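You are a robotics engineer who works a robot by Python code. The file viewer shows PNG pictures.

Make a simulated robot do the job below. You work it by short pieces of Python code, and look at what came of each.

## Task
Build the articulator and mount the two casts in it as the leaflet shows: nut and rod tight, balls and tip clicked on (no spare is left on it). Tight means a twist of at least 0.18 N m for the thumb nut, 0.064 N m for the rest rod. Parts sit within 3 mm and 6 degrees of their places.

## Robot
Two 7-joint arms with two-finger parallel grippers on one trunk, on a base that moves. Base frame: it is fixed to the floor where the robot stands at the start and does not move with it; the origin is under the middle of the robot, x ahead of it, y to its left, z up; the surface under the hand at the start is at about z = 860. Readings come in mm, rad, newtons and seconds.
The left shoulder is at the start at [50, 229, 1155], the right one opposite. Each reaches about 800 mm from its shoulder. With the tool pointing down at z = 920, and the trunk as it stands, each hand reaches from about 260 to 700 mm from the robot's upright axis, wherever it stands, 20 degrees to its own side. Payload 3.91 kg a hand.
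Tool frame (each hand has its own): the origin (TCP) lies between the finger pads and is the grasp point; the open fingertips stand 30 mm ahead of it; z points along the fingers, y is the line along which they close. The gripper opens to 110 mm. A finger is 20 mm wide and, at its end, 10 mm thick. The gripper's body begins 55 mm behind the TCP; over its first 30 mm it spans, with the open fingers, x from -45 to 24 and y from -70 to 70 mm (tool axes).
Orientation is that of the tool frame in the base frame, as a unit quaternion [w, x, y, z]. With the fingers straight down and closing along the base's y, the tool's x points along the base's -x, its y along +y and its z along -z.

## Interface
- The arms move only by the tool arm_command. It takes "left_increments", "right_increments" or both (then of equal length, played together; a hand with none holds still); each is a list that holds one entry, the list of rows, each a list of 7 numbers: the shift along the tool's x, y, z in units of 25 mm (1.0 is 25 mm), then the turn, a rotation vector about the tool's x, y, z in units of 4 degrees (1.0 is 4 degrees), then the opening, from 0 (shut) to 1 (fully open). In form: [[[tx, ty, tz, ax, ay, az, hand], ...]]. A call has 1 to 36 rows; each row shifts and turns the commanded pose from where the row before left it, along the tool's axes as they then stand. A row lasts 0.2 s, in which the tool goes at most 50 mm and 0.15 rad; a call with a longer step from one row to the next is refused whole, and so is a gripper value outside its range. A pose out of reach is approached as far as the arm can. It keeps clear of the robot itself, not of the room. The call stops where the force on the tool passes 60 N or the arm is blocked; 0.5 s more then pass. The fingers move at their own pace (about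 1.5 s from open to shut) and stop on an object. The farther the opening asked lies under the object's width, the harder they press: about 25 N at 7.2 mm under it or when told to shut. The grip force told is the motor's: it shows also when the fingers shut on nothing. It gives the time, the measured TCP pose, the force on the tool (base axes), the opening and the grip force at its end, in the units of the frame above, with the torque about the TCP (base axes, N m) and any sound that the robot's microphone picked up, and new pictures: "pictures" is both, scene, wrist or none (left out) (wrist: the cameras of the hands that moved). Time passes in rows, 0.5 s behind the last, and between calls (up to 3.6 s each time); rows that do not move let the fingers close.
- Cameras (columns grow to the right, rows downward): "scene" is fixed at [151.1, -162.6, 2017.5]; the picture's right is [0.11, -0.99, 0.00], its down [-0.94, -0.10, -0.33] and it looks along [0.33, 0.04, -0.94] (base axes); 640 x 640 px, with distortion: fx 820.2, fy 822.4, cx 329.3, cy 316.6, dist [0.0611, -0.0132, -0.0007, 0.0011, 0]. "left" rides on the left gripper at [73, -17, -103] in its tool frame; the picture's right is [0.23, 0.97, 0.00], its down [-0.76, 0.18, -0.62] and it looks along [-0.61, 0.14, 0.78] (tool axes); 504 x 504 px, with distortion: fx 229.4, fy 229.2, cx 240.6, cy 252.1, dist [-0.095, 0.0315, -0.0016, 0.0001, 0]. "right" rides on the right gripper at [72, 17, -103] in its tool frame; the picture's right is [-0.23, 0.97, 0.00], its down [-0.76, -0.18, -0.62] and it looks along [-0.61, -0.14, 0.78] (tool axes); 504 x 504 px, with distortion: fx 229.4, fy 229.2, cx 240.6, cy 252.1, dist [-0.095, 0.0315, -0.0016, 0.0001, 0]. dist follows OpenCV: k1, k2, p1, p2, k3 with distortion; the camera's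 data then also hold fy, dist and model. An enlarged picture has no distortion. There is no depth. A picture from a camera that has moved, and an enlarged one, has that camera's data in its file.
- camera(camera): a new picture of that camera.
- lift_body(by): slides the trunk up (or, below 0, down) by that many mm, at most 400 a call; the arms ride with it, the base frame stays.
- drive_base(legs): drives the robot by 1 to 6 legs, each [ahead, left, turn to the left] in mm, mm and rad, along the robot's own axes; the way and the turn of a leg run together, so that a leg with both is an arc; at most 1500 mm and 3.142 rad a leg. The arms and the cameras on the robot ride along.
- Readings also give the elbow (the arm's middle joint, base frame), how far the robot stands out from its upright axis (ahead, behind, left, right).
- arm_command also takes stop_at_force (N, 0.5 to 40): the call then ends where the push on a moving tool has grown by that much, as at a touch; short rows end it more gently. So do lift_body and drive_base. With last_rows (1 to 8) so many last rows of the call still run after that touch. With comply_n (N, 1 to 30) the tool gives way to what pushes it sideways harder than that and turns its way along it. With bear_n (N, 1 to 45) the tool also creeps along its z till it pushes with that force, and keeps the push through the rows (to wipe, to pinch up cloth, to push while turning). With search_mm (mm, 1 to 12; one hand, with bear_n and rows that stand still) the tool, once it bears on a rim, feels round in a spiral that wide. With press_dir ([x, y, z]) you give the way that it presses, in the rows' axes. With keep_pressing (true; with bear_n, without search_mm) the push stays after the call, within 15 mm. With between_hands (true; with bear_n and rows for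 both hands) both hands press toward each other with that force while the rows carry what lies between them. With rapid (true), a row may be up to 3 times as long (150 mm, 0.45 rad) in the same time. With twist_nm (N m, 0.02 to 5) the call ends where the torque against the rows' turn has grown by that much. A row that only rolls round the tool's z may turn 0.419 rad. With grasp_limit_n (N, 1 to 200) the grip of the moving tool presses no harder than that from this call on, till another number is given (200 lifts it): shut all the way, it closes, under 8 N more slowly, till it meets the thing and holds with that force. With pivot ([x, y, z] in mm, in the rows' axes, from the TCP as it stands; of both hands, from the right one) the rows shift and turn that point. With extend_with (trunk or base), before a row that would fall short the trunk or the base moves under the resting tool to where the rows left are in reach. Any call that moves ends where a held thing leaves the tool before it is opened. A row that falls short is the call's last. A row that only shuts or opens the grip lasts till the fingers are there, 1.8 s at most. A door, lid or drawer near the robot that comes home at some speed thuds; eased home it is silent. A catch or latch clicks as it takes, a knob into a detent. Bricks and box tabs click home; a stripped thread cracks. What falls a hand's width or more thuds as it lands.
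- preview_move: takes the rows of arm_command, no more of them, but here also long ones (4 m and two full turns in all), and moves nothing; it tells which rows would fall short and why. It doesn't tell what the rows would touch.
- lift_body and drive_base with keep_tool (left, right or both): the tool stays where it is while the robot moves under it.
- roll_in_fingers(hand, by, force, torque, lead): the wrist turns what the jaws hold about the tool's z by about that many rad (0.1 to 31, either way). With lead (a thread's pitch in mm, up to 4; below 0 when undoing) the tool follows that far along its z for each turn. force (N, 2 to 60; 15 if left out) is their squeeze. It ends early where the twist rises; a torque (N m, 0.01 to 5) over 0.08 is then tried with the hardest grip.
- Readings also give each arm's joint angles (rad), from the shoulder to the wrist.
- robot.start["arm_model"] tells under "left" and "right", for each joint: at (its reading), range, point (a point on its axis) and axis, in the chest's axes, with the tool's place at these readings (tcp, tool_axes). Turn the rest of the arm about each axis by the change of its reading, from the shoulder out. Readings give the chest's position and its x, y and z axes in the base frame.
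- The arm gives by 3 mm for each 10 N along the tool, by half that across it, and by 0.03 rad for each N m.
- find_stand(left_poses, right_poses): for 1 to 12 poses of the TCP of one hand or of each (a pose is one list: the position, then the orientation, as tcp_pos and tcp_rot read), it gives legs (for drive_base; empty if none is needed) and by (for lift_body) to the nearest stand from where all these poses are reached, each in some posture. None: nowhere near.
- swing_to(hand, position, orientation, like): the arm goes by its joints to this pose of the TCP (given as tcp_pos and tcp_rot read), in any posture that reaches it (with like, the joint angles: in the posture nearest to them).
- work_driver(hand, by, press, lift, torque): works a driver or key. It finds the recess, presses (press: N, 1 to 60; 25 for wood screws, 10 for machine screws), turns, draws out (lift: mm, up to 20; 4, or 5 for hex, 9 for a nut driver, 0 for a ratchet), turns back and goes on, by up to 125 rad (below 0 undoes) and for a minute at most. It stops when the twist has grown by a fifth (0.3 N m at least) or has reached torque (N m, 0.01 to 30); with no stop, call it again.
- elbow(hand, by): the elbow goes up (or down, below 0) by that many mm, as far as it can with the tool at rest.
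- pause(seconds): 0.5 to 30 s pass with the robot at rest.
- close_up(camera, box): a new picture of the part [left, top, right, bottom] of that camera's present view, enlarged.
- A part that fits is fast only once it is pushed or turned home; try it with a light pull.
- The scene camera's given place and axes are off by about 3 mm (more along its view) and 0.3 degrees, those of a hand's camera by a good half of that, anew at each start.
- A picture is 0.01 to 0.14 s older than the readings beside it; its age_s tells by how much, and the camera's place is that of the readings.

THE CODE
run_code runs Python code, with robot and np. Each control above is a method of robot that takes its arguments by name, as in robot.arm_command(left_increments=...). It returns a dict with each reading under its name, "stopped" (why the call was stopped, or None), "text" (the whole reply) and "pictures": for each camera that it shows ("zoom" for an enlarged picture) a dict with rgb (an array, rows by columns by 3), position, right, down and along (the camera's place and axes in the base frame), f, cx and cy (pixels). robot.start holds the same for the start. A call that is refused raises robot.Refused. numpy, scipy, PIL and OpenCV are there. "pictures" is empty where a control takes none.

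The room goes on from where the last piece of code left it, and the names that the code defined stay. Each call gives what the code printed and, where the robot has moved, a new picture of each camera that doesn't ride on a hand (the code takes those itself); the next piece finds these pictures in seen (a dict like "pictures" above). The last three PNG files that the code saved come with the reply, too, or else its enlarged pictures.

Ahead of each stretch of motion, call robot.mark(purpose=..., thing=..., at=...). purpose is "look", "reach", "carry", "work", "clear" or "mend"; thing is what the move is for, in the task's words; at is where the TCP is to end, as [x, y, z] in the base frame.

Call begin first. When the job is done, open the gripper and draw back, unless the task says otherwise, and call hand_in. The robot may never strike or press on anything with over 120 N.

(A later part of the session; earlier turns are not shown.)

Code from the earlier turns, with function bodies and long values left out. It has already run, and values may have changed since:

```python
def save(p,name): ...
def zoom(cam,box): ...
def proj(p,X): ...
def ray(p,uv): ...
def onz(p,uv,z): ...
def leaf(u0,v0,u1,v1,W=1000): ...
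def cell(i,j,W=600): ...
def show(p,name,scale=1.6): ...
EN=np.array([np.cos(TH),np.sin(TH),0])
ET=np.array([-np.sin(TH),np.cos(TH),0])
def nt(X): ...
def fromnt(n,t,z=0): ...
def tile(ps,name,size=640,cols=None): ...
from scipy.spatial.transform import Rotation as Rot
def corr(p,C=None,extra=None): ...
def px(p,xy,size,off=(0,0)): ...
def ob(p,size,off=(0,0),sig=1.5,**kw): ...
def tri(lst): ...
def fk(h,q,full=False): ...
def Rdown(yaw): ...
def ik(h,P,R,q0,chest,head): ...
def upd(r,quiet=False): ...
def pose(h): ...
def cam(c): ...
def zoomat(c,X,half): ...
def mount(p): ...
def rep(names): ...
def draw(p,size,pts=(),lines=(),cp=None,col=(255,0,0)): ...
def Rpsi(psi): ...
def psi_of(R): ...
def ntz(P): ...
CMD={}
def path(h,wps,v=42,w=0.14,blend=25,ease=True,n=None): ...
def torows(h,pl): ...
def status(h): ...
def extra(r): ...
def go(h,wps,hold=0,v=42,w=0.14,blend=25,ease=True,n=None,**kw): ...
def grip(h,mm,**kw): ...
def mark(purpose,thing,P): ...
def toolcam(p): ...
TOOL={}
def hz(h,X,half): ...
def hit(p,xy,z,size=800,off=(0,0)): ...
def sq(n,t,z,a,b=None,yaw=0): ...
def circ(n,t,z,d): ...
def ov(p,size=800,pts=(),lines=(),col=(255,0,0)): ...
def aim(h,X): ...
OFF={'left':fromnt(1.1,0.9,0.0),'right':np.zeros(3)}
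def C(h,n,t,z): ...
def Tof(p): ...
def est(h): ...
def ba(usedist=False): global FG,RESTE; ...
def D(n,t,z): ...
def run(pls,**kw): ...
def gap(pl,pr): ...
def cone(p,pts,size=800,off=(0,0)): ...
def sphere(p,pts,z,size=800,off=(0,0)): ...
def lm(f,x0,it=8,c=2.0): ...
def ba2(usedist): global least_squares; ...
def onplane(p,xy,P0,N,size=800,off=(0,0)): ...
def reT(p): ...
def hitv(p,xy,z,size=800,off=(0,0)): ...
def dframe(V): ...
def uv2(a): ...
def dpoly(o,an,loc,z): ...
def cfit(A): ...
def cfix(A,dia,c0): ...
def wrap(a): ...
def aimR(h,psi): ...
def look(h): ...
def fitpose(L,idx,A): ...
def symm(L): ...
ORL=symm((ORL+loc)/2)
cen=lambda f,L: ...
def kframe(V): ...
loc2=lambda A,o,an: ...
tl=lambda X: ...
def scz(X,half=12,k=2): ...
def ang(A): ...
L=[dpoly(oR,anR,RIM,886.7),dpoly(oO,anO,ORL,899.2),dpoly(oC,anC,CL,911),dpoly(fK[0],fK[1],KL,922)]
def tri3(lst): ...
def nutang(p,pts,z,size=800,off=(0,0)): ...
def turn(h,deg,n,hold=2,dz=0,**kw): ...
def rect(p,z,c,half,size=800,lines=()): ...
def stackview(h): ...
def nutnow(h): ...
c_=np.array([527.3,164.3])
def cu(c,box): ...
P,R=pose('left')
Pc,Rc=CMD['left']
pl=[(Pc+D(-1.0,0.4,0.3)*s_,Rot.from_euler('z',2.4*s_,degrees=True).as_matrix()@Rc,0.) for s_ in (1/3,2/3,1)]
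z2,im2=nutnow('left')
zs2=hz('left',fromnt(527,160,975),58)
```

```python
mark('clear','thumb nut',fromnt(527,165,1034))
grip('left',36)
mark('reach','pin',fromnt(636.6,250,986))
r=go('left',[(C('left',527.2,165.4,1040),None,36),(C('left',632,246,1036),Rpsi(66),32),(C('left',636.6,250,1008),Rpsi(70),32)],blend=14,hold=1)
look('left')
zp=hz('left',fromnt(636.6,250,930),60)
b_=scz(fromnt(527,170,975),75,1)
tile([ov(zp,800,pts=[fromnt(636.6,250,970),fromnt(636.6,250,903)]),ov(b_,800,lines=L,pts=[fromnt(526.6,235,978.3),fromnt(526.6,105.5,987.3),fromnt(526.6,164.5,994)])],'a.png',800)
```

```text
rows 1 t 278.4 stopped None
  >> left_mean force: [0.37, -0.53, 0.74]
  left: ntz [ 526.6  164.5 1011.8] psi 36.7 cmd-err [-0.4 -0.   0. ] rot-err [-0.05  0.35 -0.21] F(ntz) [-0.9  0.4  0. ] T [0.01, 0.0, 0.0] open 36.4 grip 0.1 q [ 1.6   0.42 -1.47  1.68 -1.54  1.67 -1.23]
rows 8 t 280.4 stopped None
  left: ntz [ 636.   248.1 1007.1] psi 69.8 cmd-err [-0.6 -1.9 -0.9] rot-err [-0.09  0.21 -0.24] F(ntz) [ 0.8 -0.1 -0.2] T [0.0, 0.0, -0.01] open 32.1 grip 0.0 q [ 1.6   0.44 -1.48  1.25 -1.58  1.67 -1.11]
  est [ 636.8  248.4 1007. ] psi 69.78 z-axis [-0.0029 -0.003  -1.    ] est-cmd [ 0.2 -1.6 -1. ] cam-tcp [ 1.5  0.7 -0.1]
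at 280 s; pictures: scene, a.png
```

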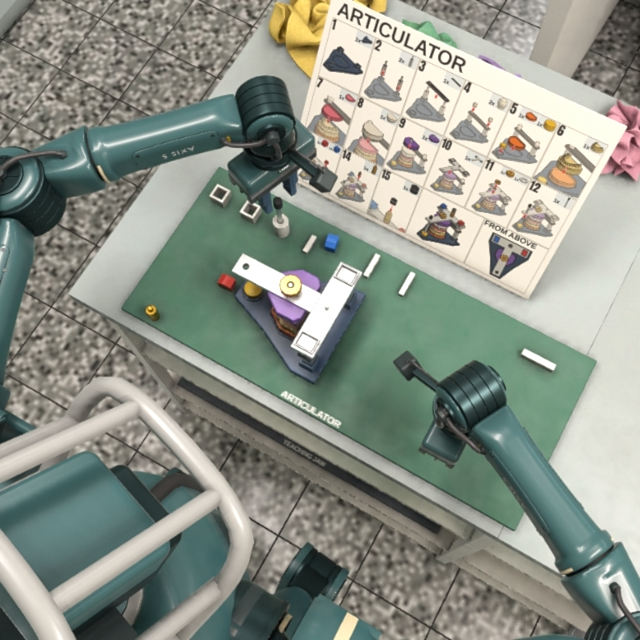

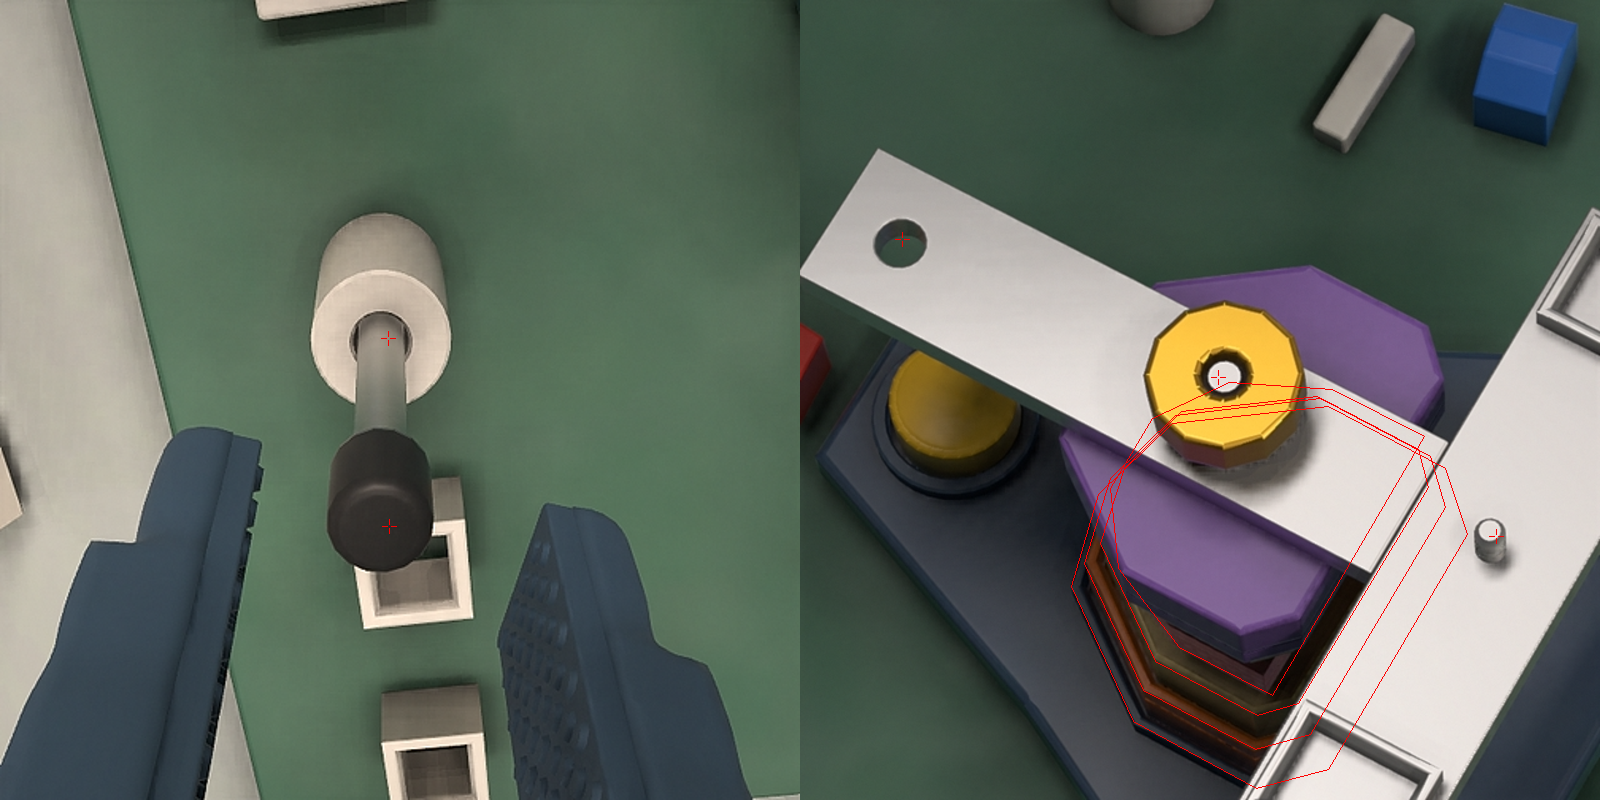

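```python
print(ntz(hit(zp,(381,526),970)[0]).round(1), ntz(hit(zp,(381,339),903)[0]).round(1), ntz(hit(zp,(381,526),968)[0]).round(1))
print(ntz(hit(zp,[(328,515),(433,515)],967)).round(1))
s2=scz(fromnt(636.6,250,945),25,1)
tile([ov(s2,800,pts=[fromnt(637.4,249.8,970),fromnt(637.8,249.8,903),fromnt(637.4,249.8,954)])],'a.png',800)
print(ntz(hit(b_,[(100,243),(425,377),(689,530)],978.3)).round(1)[0],ntz(hit(b_,[(425,377)],994)).round(1),ntz(hit(b_,[(689,530)],987.3)).round(1))
```

```text
Traceback (most recent call last):
  File "code117", line 1, in <module>
    print(ntz(hit(zp,(381,526),970)[0]).round(1), ntz(hit(zp,(381,339),903)[0]).round(1), ntz(hit(zp,(381,526),968)[0]).round(1))
          ~~~^^^^^^^^^^^^^^^^^^^^^^^^^^
  File "code19", line 6, in ntz
    def ntz(P): return np.r_[nt(P),P[2]]
                             ~~^^^
  File "code10", line 2, in nt
    def nt(X): X=np.asarray(X,float); return np.stack([X[...,:2]@EN[:2],X[...,:2]@ET[:2]],-1)
                                                       ~^^^^^^^^
IndexError: too many indices for array: array is 0-dimensional, but 1 were indexed
at 280 s; pictures: none, as the robot has not moved
```

```python
def H(p,xy,z,size=800,off=(0,0)):
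    X=np.atleast_2d(hit(p,xy,z,size,off)); return nt(X).round(2)
print(H(zp,(381,526),970), H(zp,(381,339),903), H(zp,(381,526),968))
print(H(zp,[(328,515),(433,515)],967))
s2=scz(fromnt(636.6,250,945),25,1)
tile([ov(s2,800,pts=[fromnt(637.4,249.8,970),fromnt(637.8,249.8,903),fromnt(637.4,249.8,954)])],'a.png',800)
print(H(b_,(100,243),978.3),H(b_,(425,377),994),H(b_,(689,530),987.3))
```

```text
[[637.71 249.75]] [[637.81 249.97]] [[637.84 250.82]]
[[644.52 248.92]
 [631.03 250.6 ]]
[[525.66 235.06]] [[527.32 163.57]] [[527.06 107.3 ]]
at 280 s; pictures: a.png
```

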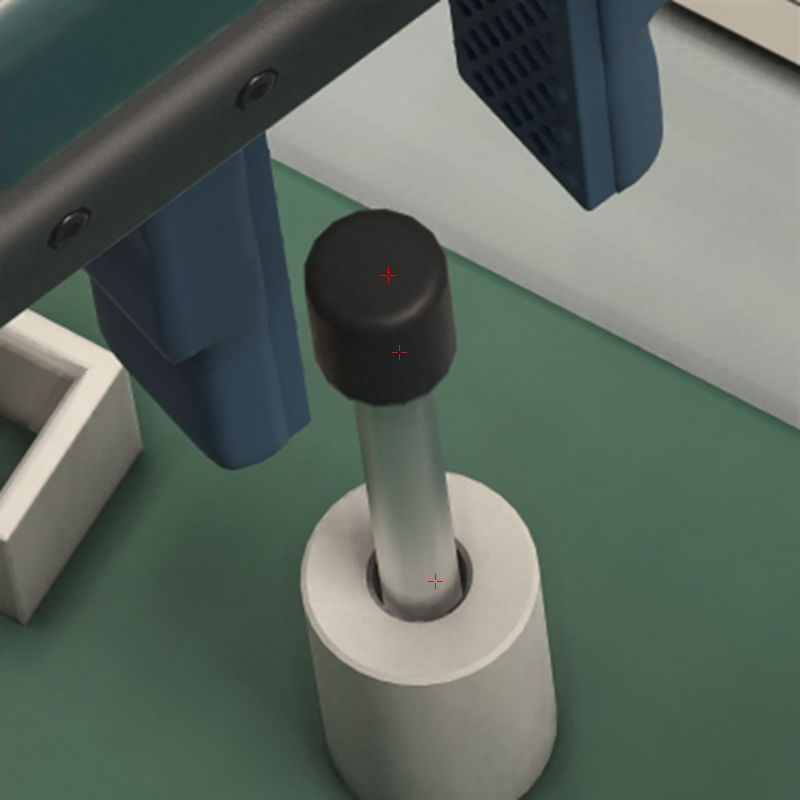

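```python
G=aim('left',fromnt(637.7,249.9,986.5))
r=go('left',[(G,None,26)],v=12,stop_at_force=6)
if not r['stopped']:
    grip('left',0)
    dd=G-fromnt(637.7,249.9,986.5)
    mark('carry','pin',fromnt(526,234.5,1011.5))
    r=go('left',[(G+[0,0,42],None,0)],v=14,stop_at_force=8)
    if not r['stopped']:
        r=go('left',[(G+[0,0,122]+D(-10,-1,0),None,0),(fromnt(526,234.5,1110)+dd,None,0),(fromnt(526,234.5,1101)+dd,None,0)],blend=35,hold=1)
look('left')
zp=hz('left',fromnt(526,234.5,985),22); zq=hz('left',fromnt(526,234.5,1040),50)
s2=scz(fromnt(526,234.5,985),15,1)
tile([zp,zq,s2],'a.png',660)
```

```text
rows 4 t 281.7 stopped None
  left: ntz [637.3 250.4 985.7] psi 69.8 cmd-err [-0.2 -1.1 -1.8] rot-err [-0.09  0.21 -0.24] F(ntz) [ 0.8 -0.6 -0.3] T [0.01, 0.02, -0.03] open 26.1 grip 0.1 q [ 1.56  0.45 -1.5   1.25 -1.6   1.64 -1.12]
rows 1 t 282.2 stopped None
  >> left_mean force: [-0.41, -0.48, -0.06]
  left: ntz [637.3 250.4 985.7] psi 69.8 cmd-err [-0.2 -1.1 -1.8] rot-err [-0.09  0.21 -0.24] F(ntz) [-0.5  0.1  0.4] T [0.03, 0.01, 0.0] open 12.7 grip 25.8 q [ 1.56  0.45 -1.5   1.25 -1.6   1.64 -1.12]
rows 5 t 284.4 stopped None
  left: ntz [ 637.6  251.6 1028.7] psi 69.8 cmd-err [ 0.   0.1 -0.8] rot-err [-0.09  0.21 -0.24] F(ntz) [-0.4 -0.1  0.1] T [-0.01, -0.03, 0.01] open 12.6 grip 25.3 q [ 1.63  0.44 -1.47  1.23 -1.56  1.71 -1.13]
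rows 7 t 286.0 stopped None
  left: ntz [ 525.4  236.4 1100.7] psi 69.8 cmd-err [-0.4  0.3 -1.3] rot-err [-0.09  0.21 -0.19] F(ntz) [-0.2  0.6 -0.3] T [0.03, 0.01, -0.01] open 12.6 grip 25.0 q [ 1.85  0.6  -1.51  1.7  -1.31  1.75 -0.79]
  est [ 526.3  236.2 1101.2] psi 69.81 z-axis [-0.0032 -0.002  -1.    ] est-cmd [ 0.5  0.1 -0.8] cam-tcp [ 1.7 -0.4  0.9]
at 286 s; pictures: scene, a.png
```

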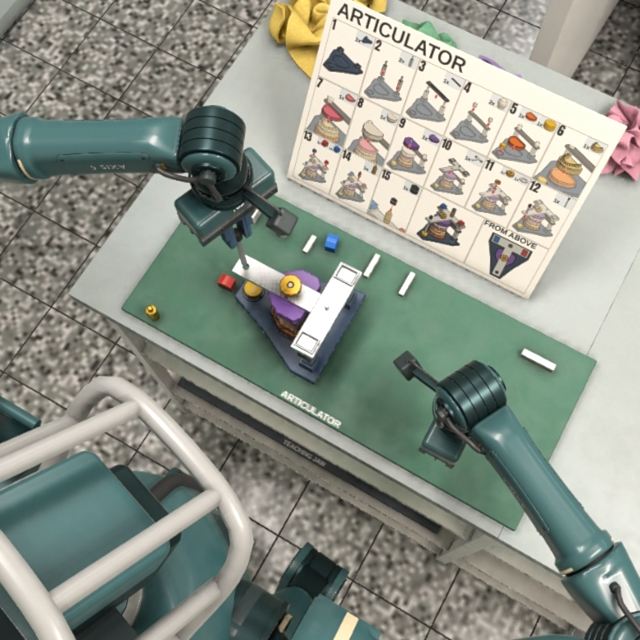

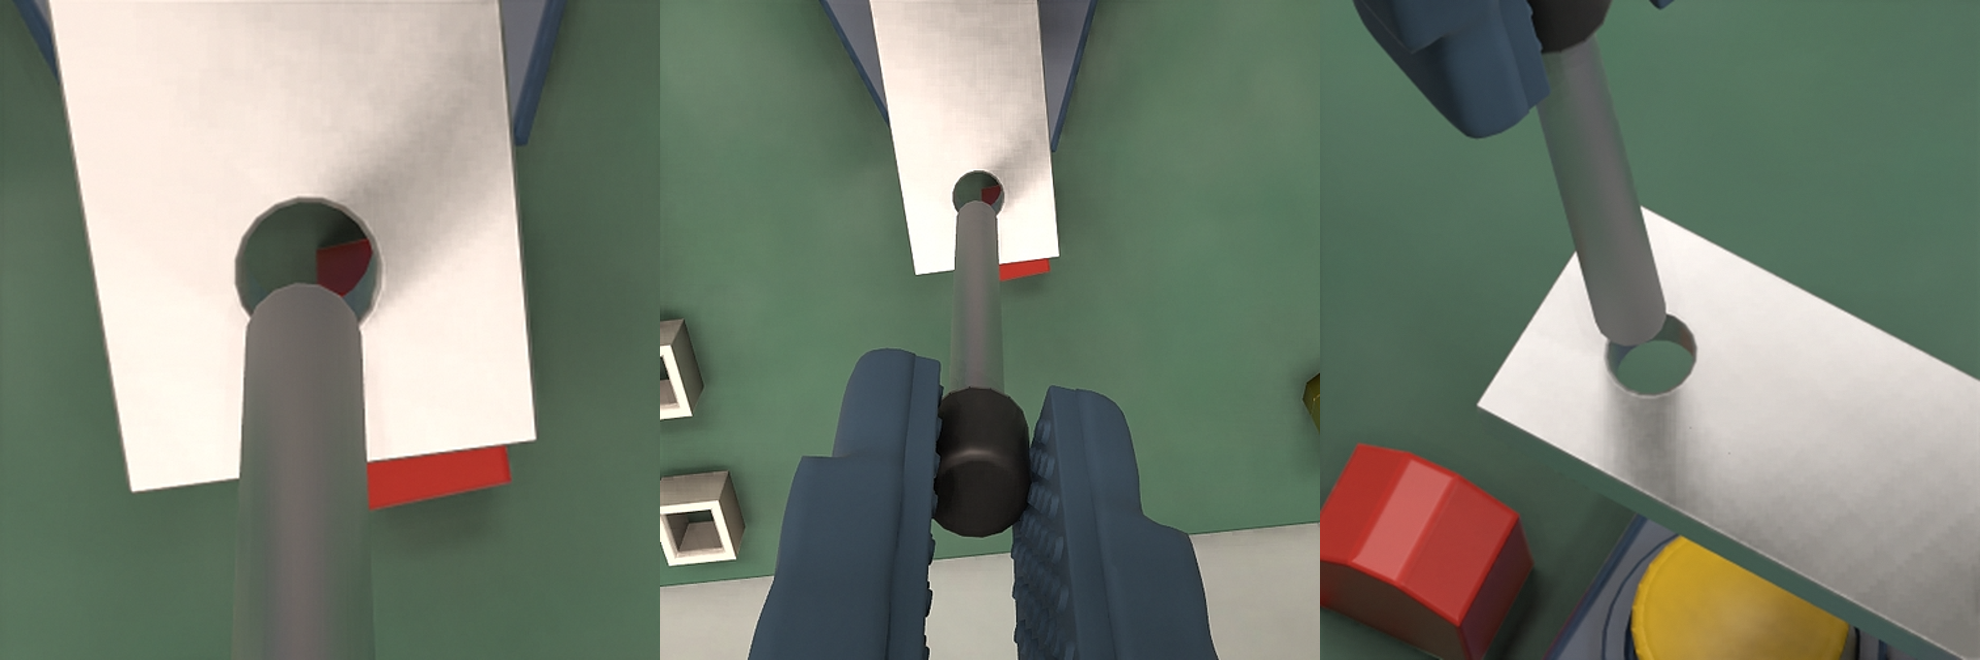

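```python
hh=H(zp,(310,271),978.3,660)[0]; hs=H(s2,(331,355),978.3,660)[0]; print(hh,hs)
for z in (984,985,986,987,988,989):
    print(z,H(zp,(304,338),z,660)[0]-hh,H(s2,(311,311),z,660)[0]-hs)
print(H(zq,(319,491),1085.5,660))
```

```text
[525.54 234.32] [525.56 234.91]
984 [0.76 2.63] [1.67 2.93]
985 [0.72 2.3 ] [1.36 2.61]
986 [0.68 1.96] [1.05 2.3 ]
987 [0.64 1.63] [0.74 1.98]
988 [0.6  1.29] [0.43 1.67]
989 [0.56 0.96] [0.12 1.35]
[[526.12 235.53]]
at 286 s; pictures: none, as the robot has not moved
```

```python
Pc=CMD['left'][0]+D(-0.6,-1.8,0)
r=go('left',[(Pc+[0,0,-4],None,0),(Pc+[0,0,-20],None,0)],v=5,blend=2,stop_at_force=4)
if not r['stopped']:
    r=go('left',[(Pc+[0,0,-83],None,0)],v=22)
    r=go('left',[(Pc+[0,0,-93],None,0)],v=2.5,ease=False,stop_at_force=3)
look('left')
zq=hz('left',fromnt(526,234.5,985),35)
s2=scz(fromnt(526,234.5,935),30,1)
tile([zq,s2],'a.png',800)
```

```text
rows 6 t 287.7 stopped None
  left: ntz [ 524.9  234.9 1081. ] psi 69.8 cmd-err [-0.3  0.6 -1. ] rot-err [-0.09  0.21 -0.24] F(ntz) [-0.7 -0.4 -0.5] T [-0.02, 0.0, 0.03] open 12.6 grip 25.0 q [ 1.81  0.61 -1.53  1.73 -1.34  1.71 -0.77]
rows 5 t 289.2 stopped None
  left: ntz [ 525.1  234.  1019.6] psi 69.8 cmd-err [-0.1 -0.3  0.6] rot-err [-0.09  0.21 -0.24] F(ntz) [0.5 0.4 0.2] T [-0.03, -0.05, 0.0] open 12.6 grip 24.8 q [ 1.7   0.62 -1.58  1.78 -1.45  1.61 -0.76]
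rows 4 t 290.3 stopped stopped in row 3 (left hand): the force on the tool changed by as much as was asked; the commanded pose now lies on the row's line, as far along as the tool got
  left: ntz [ 524.8  235.1 1015.8] psi 69.8 cmd-err [-0.4  0.8  0. ] rot-err [-0.09  0.21 -0.24] F(ntz) [-0.2  0.   0.5] T [-0.01, -0.01, 0.0] open 12.6 grip 25.0 q [ 1.7   0.62 -1.58  1.79 -1.46  1.61 -0.76]
  est [ 524.7  234.5 1015.7] psi 69.74 z-axis [-0.0019 -0.0018 -1.    ] est-cmd [-0.5  0.2 -0.1] cam-tcp [-0.2 -1.1 -0.2]
at 290 s; pictures: scene, a.png
```

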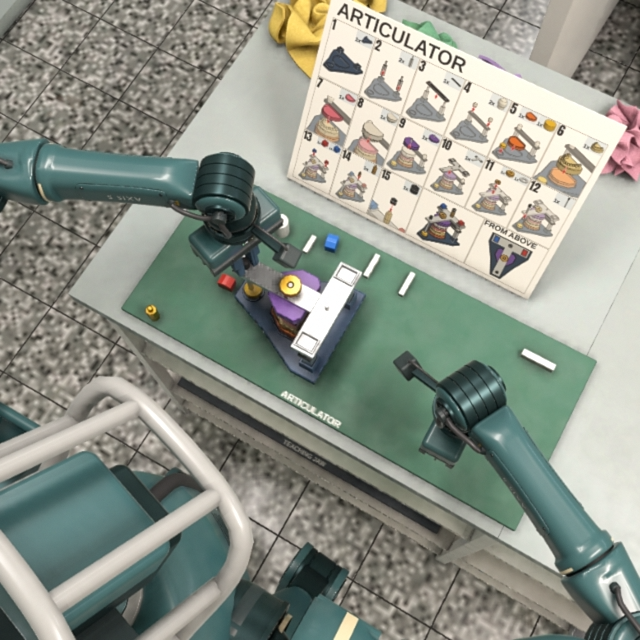

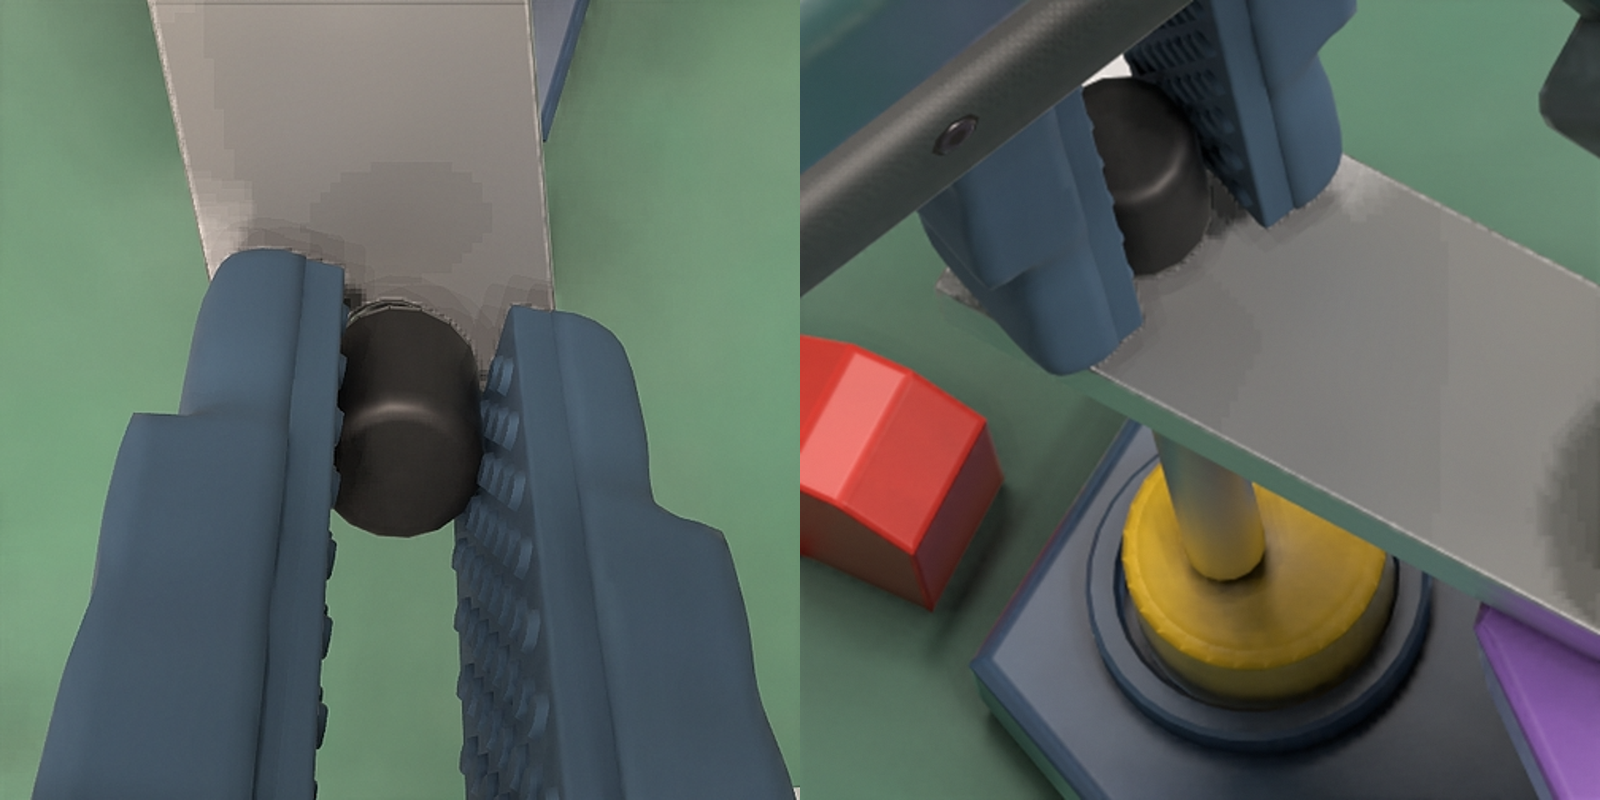

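```python
s3=scz(fromnt(526.6,234,897),12,1)
tile([ov(s3,900,pts=[fromnt(526.6,234,895.5),fromnt(526.6,234,900),fromnt(526.6,234,886)])],'a.png',900)
for z in (895.5,898,900): print(z,H(s2,(455,543),z),H(s2,(425,542),z))
print(H(s2,[(288,590),(633,590),(460,755)],886))
```

```text
895.5 [[527.43 233.69]] [[526.08 236.32]]
898 [[526.71 232.98]] [[525.37 235.6 ]]
900 [[526.14 232.4 ]] [[524.79 235.02]]
[[517.8  248.26]
 [534.5  218.45]
 [511.23 224.37]]
at 290 s; pictures: a.png
```

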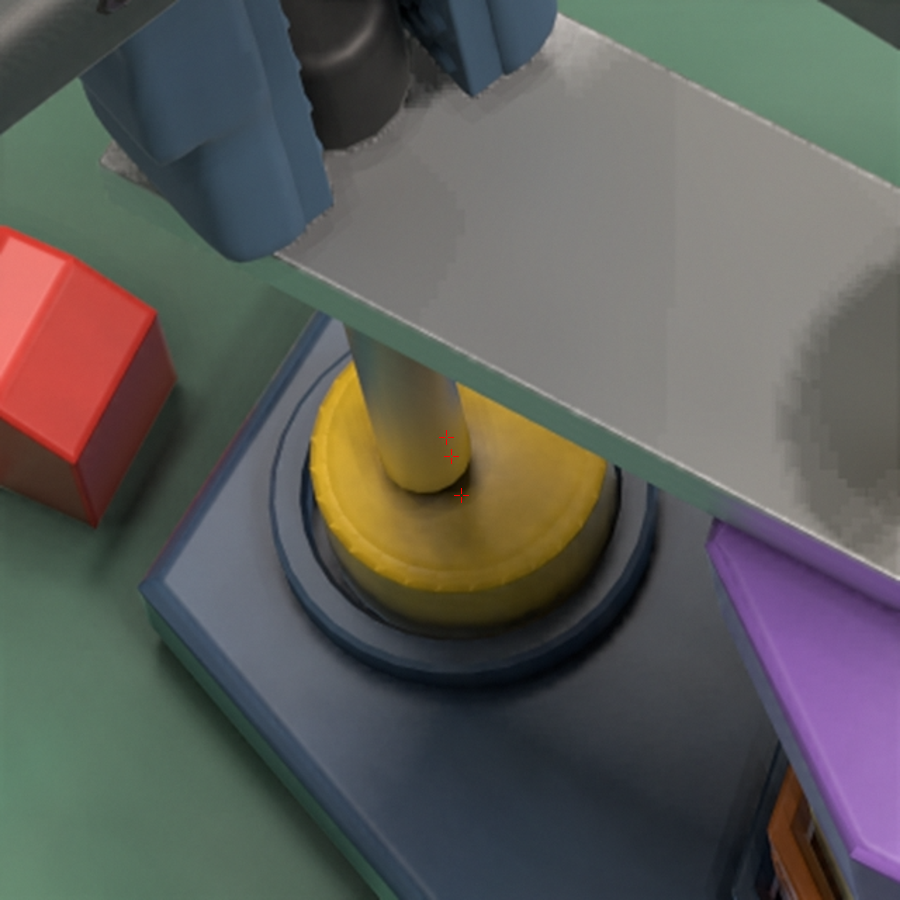

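```python
Pc=CMD['left'][0]+D(1.2,-1.2,0)
r=go('left',[(Pc+[0,0,0.5],None,0),(Pc+[0,0,-6],None,0)],v=1.5,blend=0,ease=False,stop_at_force=5)
look('left')
s3=scz(fromnt(526.6,234,897),12,1)
tile([ov(s3,900,pts=[fromnt(526.2,233.3,895.5),fromnt(526.2,233.3,900),fromnt(526.2,233.3,886)])],'a.png',900)
```

```text
rows 6 t 292.0 stopped stopped in row 6 (left hand): the force on the tool changed by as much as was asked; the commanded pose now lies on the row's line, as far along as the tool got
  left: ntz [ 525.   231.4 1015.8] psi 69.8 cmd-err [-1.5 -1.7  1.9] rot-err [-0.09  0.21 -0.24] F(ntz) [-0.2  0.1  1.1] T [0.02, -0.02, -0.01] open 12.6 grip 25.1 q [ 1.7   0.62 -1.58  1.78 -1.46  1.61 -0.76]
  est [ 525.7  232.  1015.6] psi 69.74 z-axis [-0.0025 -0.002  -1.    ] est-cmd [-0.7 -1.1  1.7] cam-tcp [ 1.6  1.1 -0.4]
at 292 s; pictures: scene, a.png
```

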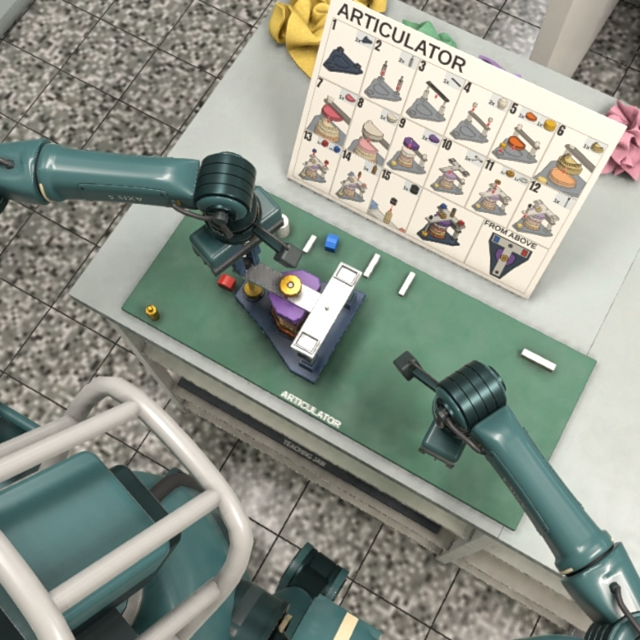

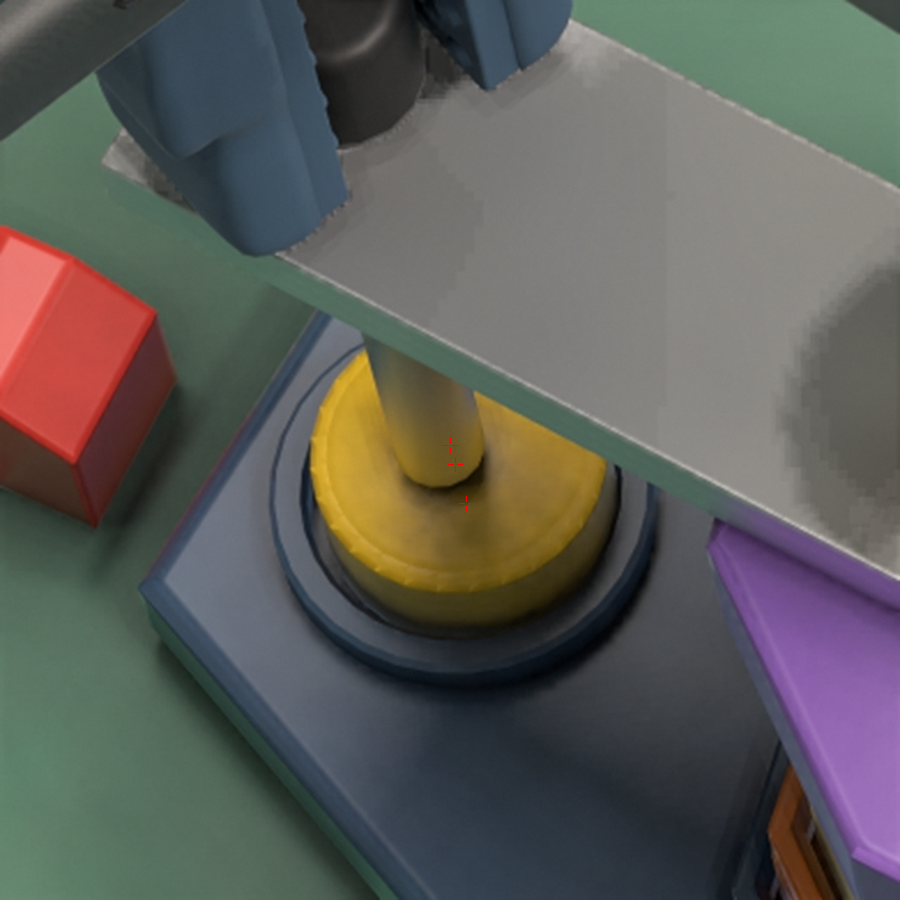

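```python
def Rt(psi,th):
    a=np.radians(psi+90); ax=np.cos(a)*EN+np.sin(a)*ET
    return Rot.from_rotvec(np.radians(th)*ax).as_matrix()@Rpsi(psi)
Rr=Rt(90,27); print(ntz(Rr[:,2]).round(2), ntz(Rr[:,0]).round(2))
OFF['left']=D(-0.5,-0.8,0.5)
mark('clear','pin',fromnt(526,233,1040))
grip('left',30)
tipF=fromnt(519,276,882.5); Gr=tipF-30*Rr[:,2]
mark('reach','red insert',Gr)
Hv=Gr-24*Rr[:,2]-OFF['left']
r=go('left',[(C('left',525.7,234,1044),None,30),(C('left',520,318,1030),Rt(88,22),32),(Hv-40*Rr[:,2],Rr,32),(Hv,Rr,32)],blend=20,hold=1)
look('left')
zq=hz('left',fromnt(519,276,885),28)
s2=scz(fromnt(523,255,930),40,1)
a=cu('scene',[292,140,345,193]); b=cu('scene',[484,226,544,286])
tile([zq,s2,a,b],'a.png',750,2)
```

```text
[-0.   -0.45 -0.89] [-0.   -0.89  0.45]
rows 1 t 292.5 stopped None
  >> left_mean force: [-0.1, -0.03, 0.05]
  left: ntz [ 525.2  232.5 1016.3] psi 69.8 cmd-err [-1.2 -0.6  2.4] rot-err [-0.09  0.21 -0.24] F(ntz) [-0.2 -0.5  0. ] T [0.02, 0.01, -0.01] open 30.6 grip 0.1 q [ 1.7   0.62 -1.58  1.78 -1.46  1.61 -0.76]
rows 10 t 294.7 stopped None
  left: ntz [518.5 300.6 931.1] psi 89.8 cmd-err [-1.  -0.7  1. ] rot-err [-0.06  0.04 -0.17] F(ntz) [-0.5  1.1 -0.6] T [0.01, 0.02, 0.01] open 31.8 grip 0.0 q [ 1.4   1.03 -1.54  1.85 -1.35  1.15 -0.83]
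  est [518.3 300.9 930.6] psi 89.87 z-axis [-0.0024 -0.4538 -0.8911] est-cmd [-1.2 -0.4  0.4] cam-tcp [-0.5  0.6 -1.1]
at 295 s; pictures: scene, a.png
```

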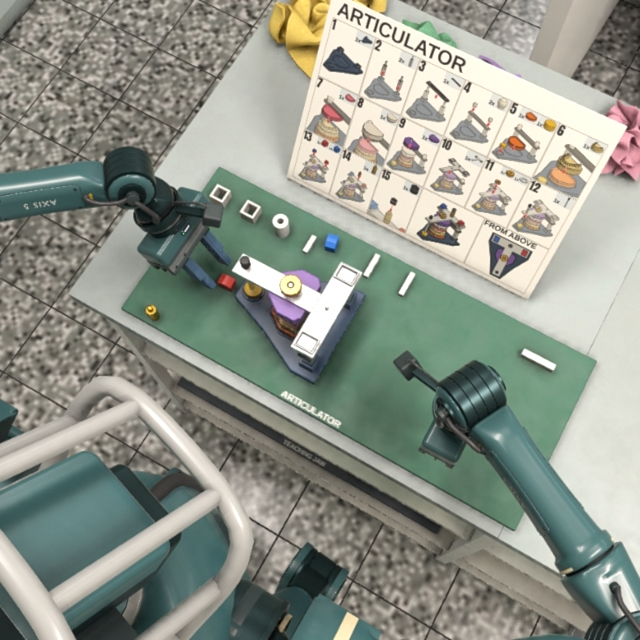

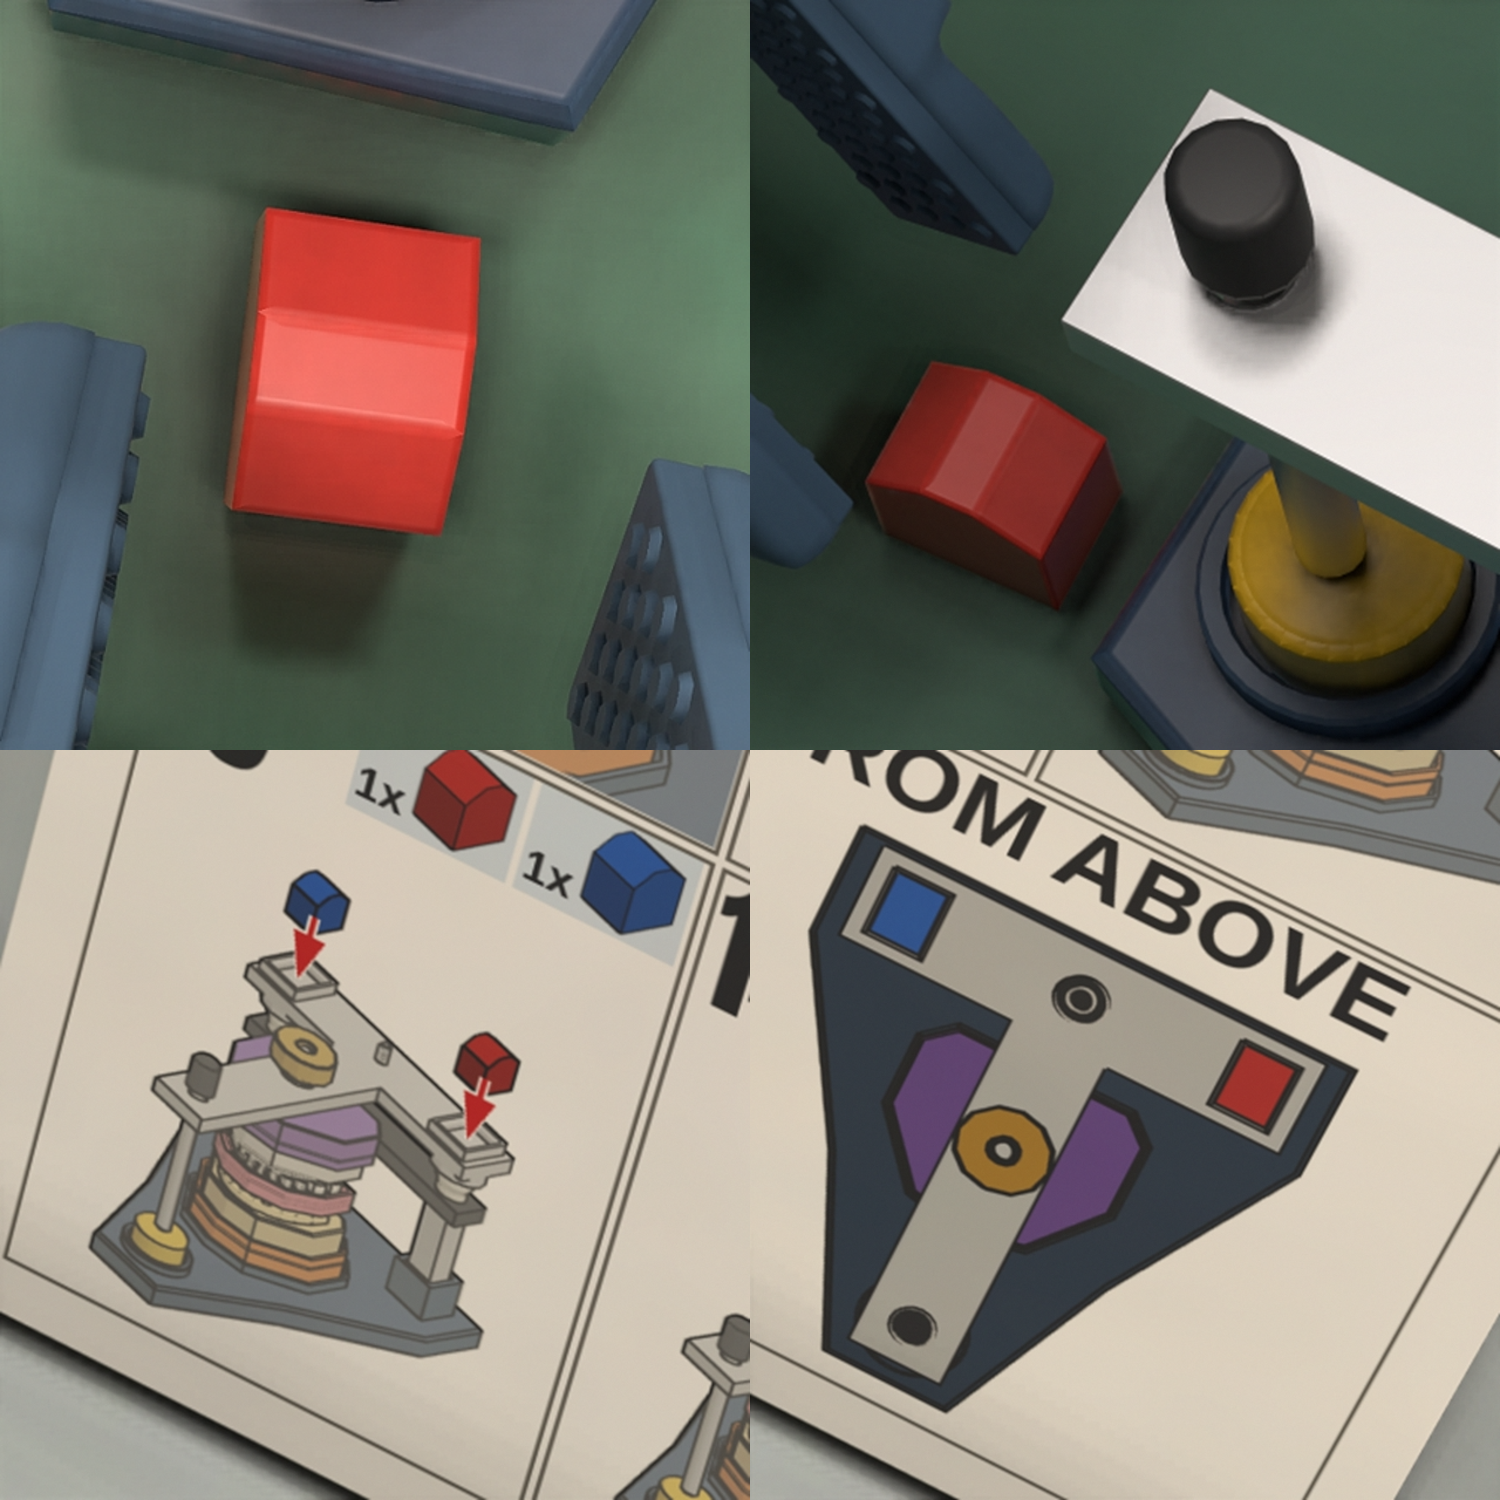

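```python
hp=[(266,208),(481,238),(443,535),(231,510),(259,313),(252,402)]; sp=[(355,438),(293,558),(118,484),(182,362),(287,398),(239,371)]
for z in (884,886,888,890,892):
    a=H(zq,hp,z,750); b=H(s2,sp,z,750); print(z,(a-b).round(1).tolist())
a=H(zq,hp[:4],887.5,750); print(a,a.mean(0))
e=(a[3]-a[0])+(a[2]-a[1]); f=(a[0]-a[1])+(a[3]-a[2]); print(np.degrees(np.arctan2(e[1],e[0])),np.degrees(np.arctan2(f[1],f[0]))+90,np.linalg.norm(e)/2,np.linalg.norm(f)/2)
print(H(s2,[(311,610),(371,495)],870.3,750),[H(s2,[(293,558),(355,438)],z,750).tolist() for z in (885,887,889)])
```

```text
884 [[-0.5, -1.1], [-1.1, -0.8], [-0.9, -0.4], [-0.5, -0.6], [-1.8, -2.7], [-2.7, -2.7]]
886 [[0.2, -0.2], [-0.3, -0.0], [-0.0, 0.2], [0.2, 0.0], [-1.1, -2.0], [-2.0, -2.0]]
888 [[0.8, 0.6], [0.6, 0.8], [0.8, 0.8], [0.9, 0.6], [-0.5, -1.2], [-1.3, -1.3]]
890 [[1.5, 1.4], [1.4, 1.7], [1.6, 1.4], [1.6, 1.2], [0.2, -0.5], [-0.7, -0.6]]
892 [[2.1, 2.2], [2.2, 2.5], [2.5, 2.0], [2.2, 1.8], [0.8, 0.3], [0.0, 0.1]]
[[528.55 266.67]
 [512.7  265.41]
 [510.95 287.03]
 [526.96 288.37]] [519.79 276.87]
94.40881934950883 94.66540003682456 21.72428364756819 15.982956547522718
[[512.68 265.09]
 [527.8  266.48]] [[[513.03, 265.56], [528.61, 267.08]], [[512.49, 264.94], [528.04, 266.45]], [[511.94, 264.31], [527.47, 265.82]]]
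at 295 s; pictures: none, as the robot has not moved
```

```python
Rr=Rt(94.5+0.1,27); u=np.cos(np.radians(94.5))*EN+np.sin(np.radians(94.5))*ET
ins=fromnt(519.8,277.0,870.3); tipF=ins-2.5*u+[0,0,12]; Gr=tipF-30*Rr[:,2]
G=aim('left',Gr); dd=G-Gr
r=go('left',[(G-10*Rr[:,2],Rr,28),(G,Rr,28)],v=10,blend=3,stop_at_force=6)
if not r['stopped']:
    grip('left',0)
    look('left'); zg=hz('left',fromnt(519.8,277,885),28)
    R9=Rt(90.3,27); relI=-2.5*ET+np.array([0,0,12])-30*R9[:,2]
    pk=fromnt(471.9,106.3,978.3)
    mark('carry','red insert',pk+relI)
    r=go('left',[(G-45*Rr[:,2]+[0,0,10],None,0),(fromnt(490,305,1045)+dd,R9,0),(fromnt(472,200,1055)+dd,R9,0),(pk+relI+dd+[0,0,36],R9,0),(pk+relI+dd+[0,0,11],R9,0)],blend=40,hold=1)
look('left')
zq=hz('left',pk+[0,0,10],28)
s2=scz(pk+[0,0,10],15,1)
tile([zg,zq,s2],'a.png',660)
```

```text
rows 5 t 296.3 stopped None
  left: ntz [517.7 287.2 909.5] psi 94.4 cmd-err [-2.4 -1.3  0.9] rot-err [ 0.14  0.08 -0.22] F(ntz) [ 0.5  1.  -0.4] T [0.0, 0.01, 0.0] open 28.1 grip 0.1 q [ 1.36  1.01 -1.56  1.86 -1.42  1.07 -0.72]
rows 1 t 297.1 stopped None
  >> left_mean force: [0.07, 0.03, 0.21]
  left: ntz [517.7 287.3 909.5] psi 94.5 cmd-err [-2.4 -1.2  0.9] rot-err [ 0.07  0.17 -0.23] F(ntz) [-0.1 -0.7  0.4] T [0.01, 0.02, -0.03] open 14.8 grip 24.6 q [ 1.36  1.01 -1.56  1.86 -1.42  1.07 -0.72]
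  est [518.7 286.7 909.3] psi 94.47 z-axis [ 0.0315 -0.453  -0.8909] est-cmd [-1.5 -1.8  0.7] cam-tcp [ 1.9 -1.  -0.3]
rows 11 t 299.5 stopped None
  left: ntz [ 472.6  117.2 1028. ] psi 90.3 cmd-err [-0.5 -0.7  0.4] rot-err [-0.02  0.13 -0.07] F(ntz) [ 0.1 -0.1  0.6] T [0.0, 0.02, 0.02] open 14.7 grip 24.9 q [ 1.62  0.59 -1.5   1.96 -1.4   1.18 -0.2 ]
  est [ 472.5  116.7 1028. ] psi 90.27 z-axis [-0.0004 -0.4555 -0.8902] est-cmd [-0.6 -1.1  0.4] cam-tcp [-0.2 -0.9  0. ]
at 300 s; pictures: scene, a.png
```

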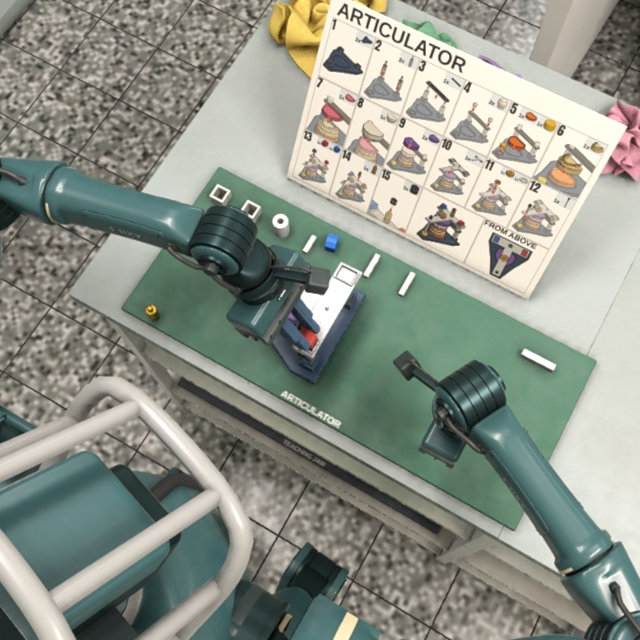

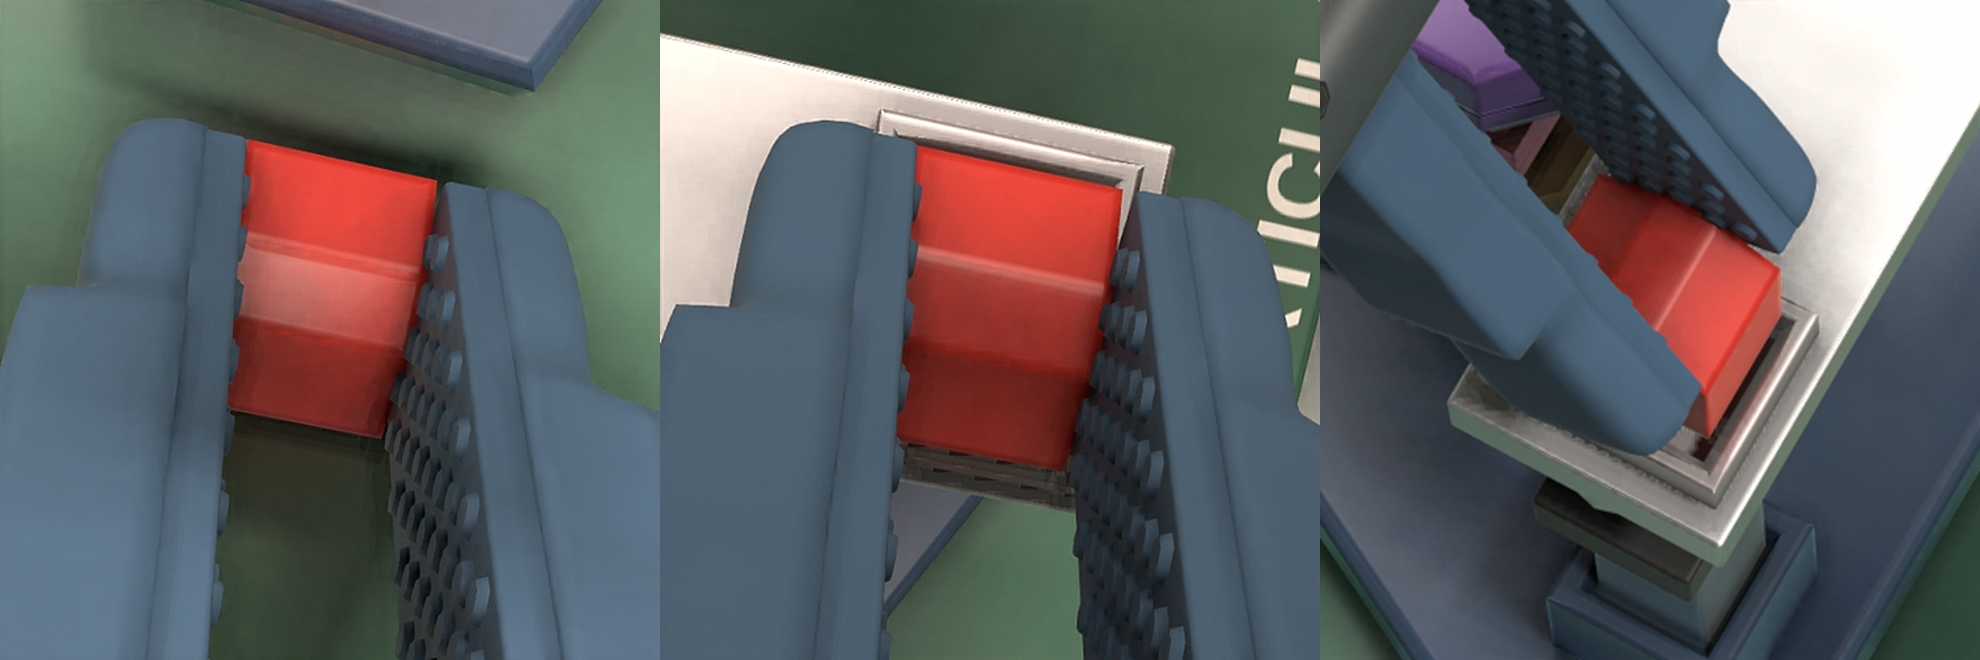

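```python
O6=(660,0)
print('ins',H(zq,[(918,146),(1123,190),(1067,472)],1005,660,O6))
print('frame',H(zq,[(881,110),(1144,166)],983.3,660,O6),'arm',H(zq,[(1173,146),(660,33)],978.3,660,O6),H(zq,[(900,478),(1075,508)],978.3,660,O6))
O7=(1320,0)
print('scene ins bottom',H(s2,[(1709,437),(1781,315)],989,660,O7),'top',H(s2,[(1703,390),(1779,268)],1005,660,O7))
print('scene frame',H(s2,[(1715,490),(1818,315),(1467,366)],983.3,660,O7),'inner',H(s2,[(1707,463),(1793,320)],983.3,660,O7))
```

```text
ins [[480.79  94.83]
 [465.08  94.75]
 [464.63 116.42]]
frame [[483.11  91.9 ]
 [460.06  91.69]] arm [[457.01  89.22]
 [502.57  89.41]] [[474.9  123.02]
 [458.58 122.65]]
scene ins bottom [[464.38  94.72]
 [479.97  94.79]] top [[464.52  94.98]
 [480.12  94.7 ]]
scene frame [[460.99  92.23]
 [483.44  92.34]
 [460.   122.37]] inner [[463.19  94.47]
 [481.64  94.4 ]]
at 300 s; pictures: none, as the robot has not moved
```

```python
Pc=CMD['left'][0]+D(-0.8,0.7,0)
r=go('left',[(Pc+[0,0,-3],None,0),(Pc+[0,0,-14],None,0)],v=2.8,blend=1,ease=False,stop_at_force=4)
look('left')
s2=scz(pk+[0,0,10],15,1)
tile([hz('left',pk+[0,0,10],28),s2],'a.png',700)
```

```text
rows 6 t 301.2 stopped stopped in row 6 (left hand): the force on the tool changed by as much as was asked; the commanded pose now lies on the row's line, as far along as the tool got
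  left: ntz [ 470.7  118.5 1022. ] psi 90.2 cmd-err [-1.6 -0.   1.3] rot-err [-0.35  0.17 -0.14] F(ntz) [-0.5 -0.3  1.3] T [0.0, 0.04, -0.01] open 14.7 grip 25.1 q [ 1.6   0.6  -1.5   1.97 -1.42  1.17 -0.2 ]
  est [ 471.7  118.3 1021.6] psi 90.22 z-axis [ 0.0008 -0.4603 -0.8878] est-cmd [-0.6 -0.2  1. ] cam-tcp [ 2.  -0.4 -0.7]
at 301 s; pictures: scene, a.png
```

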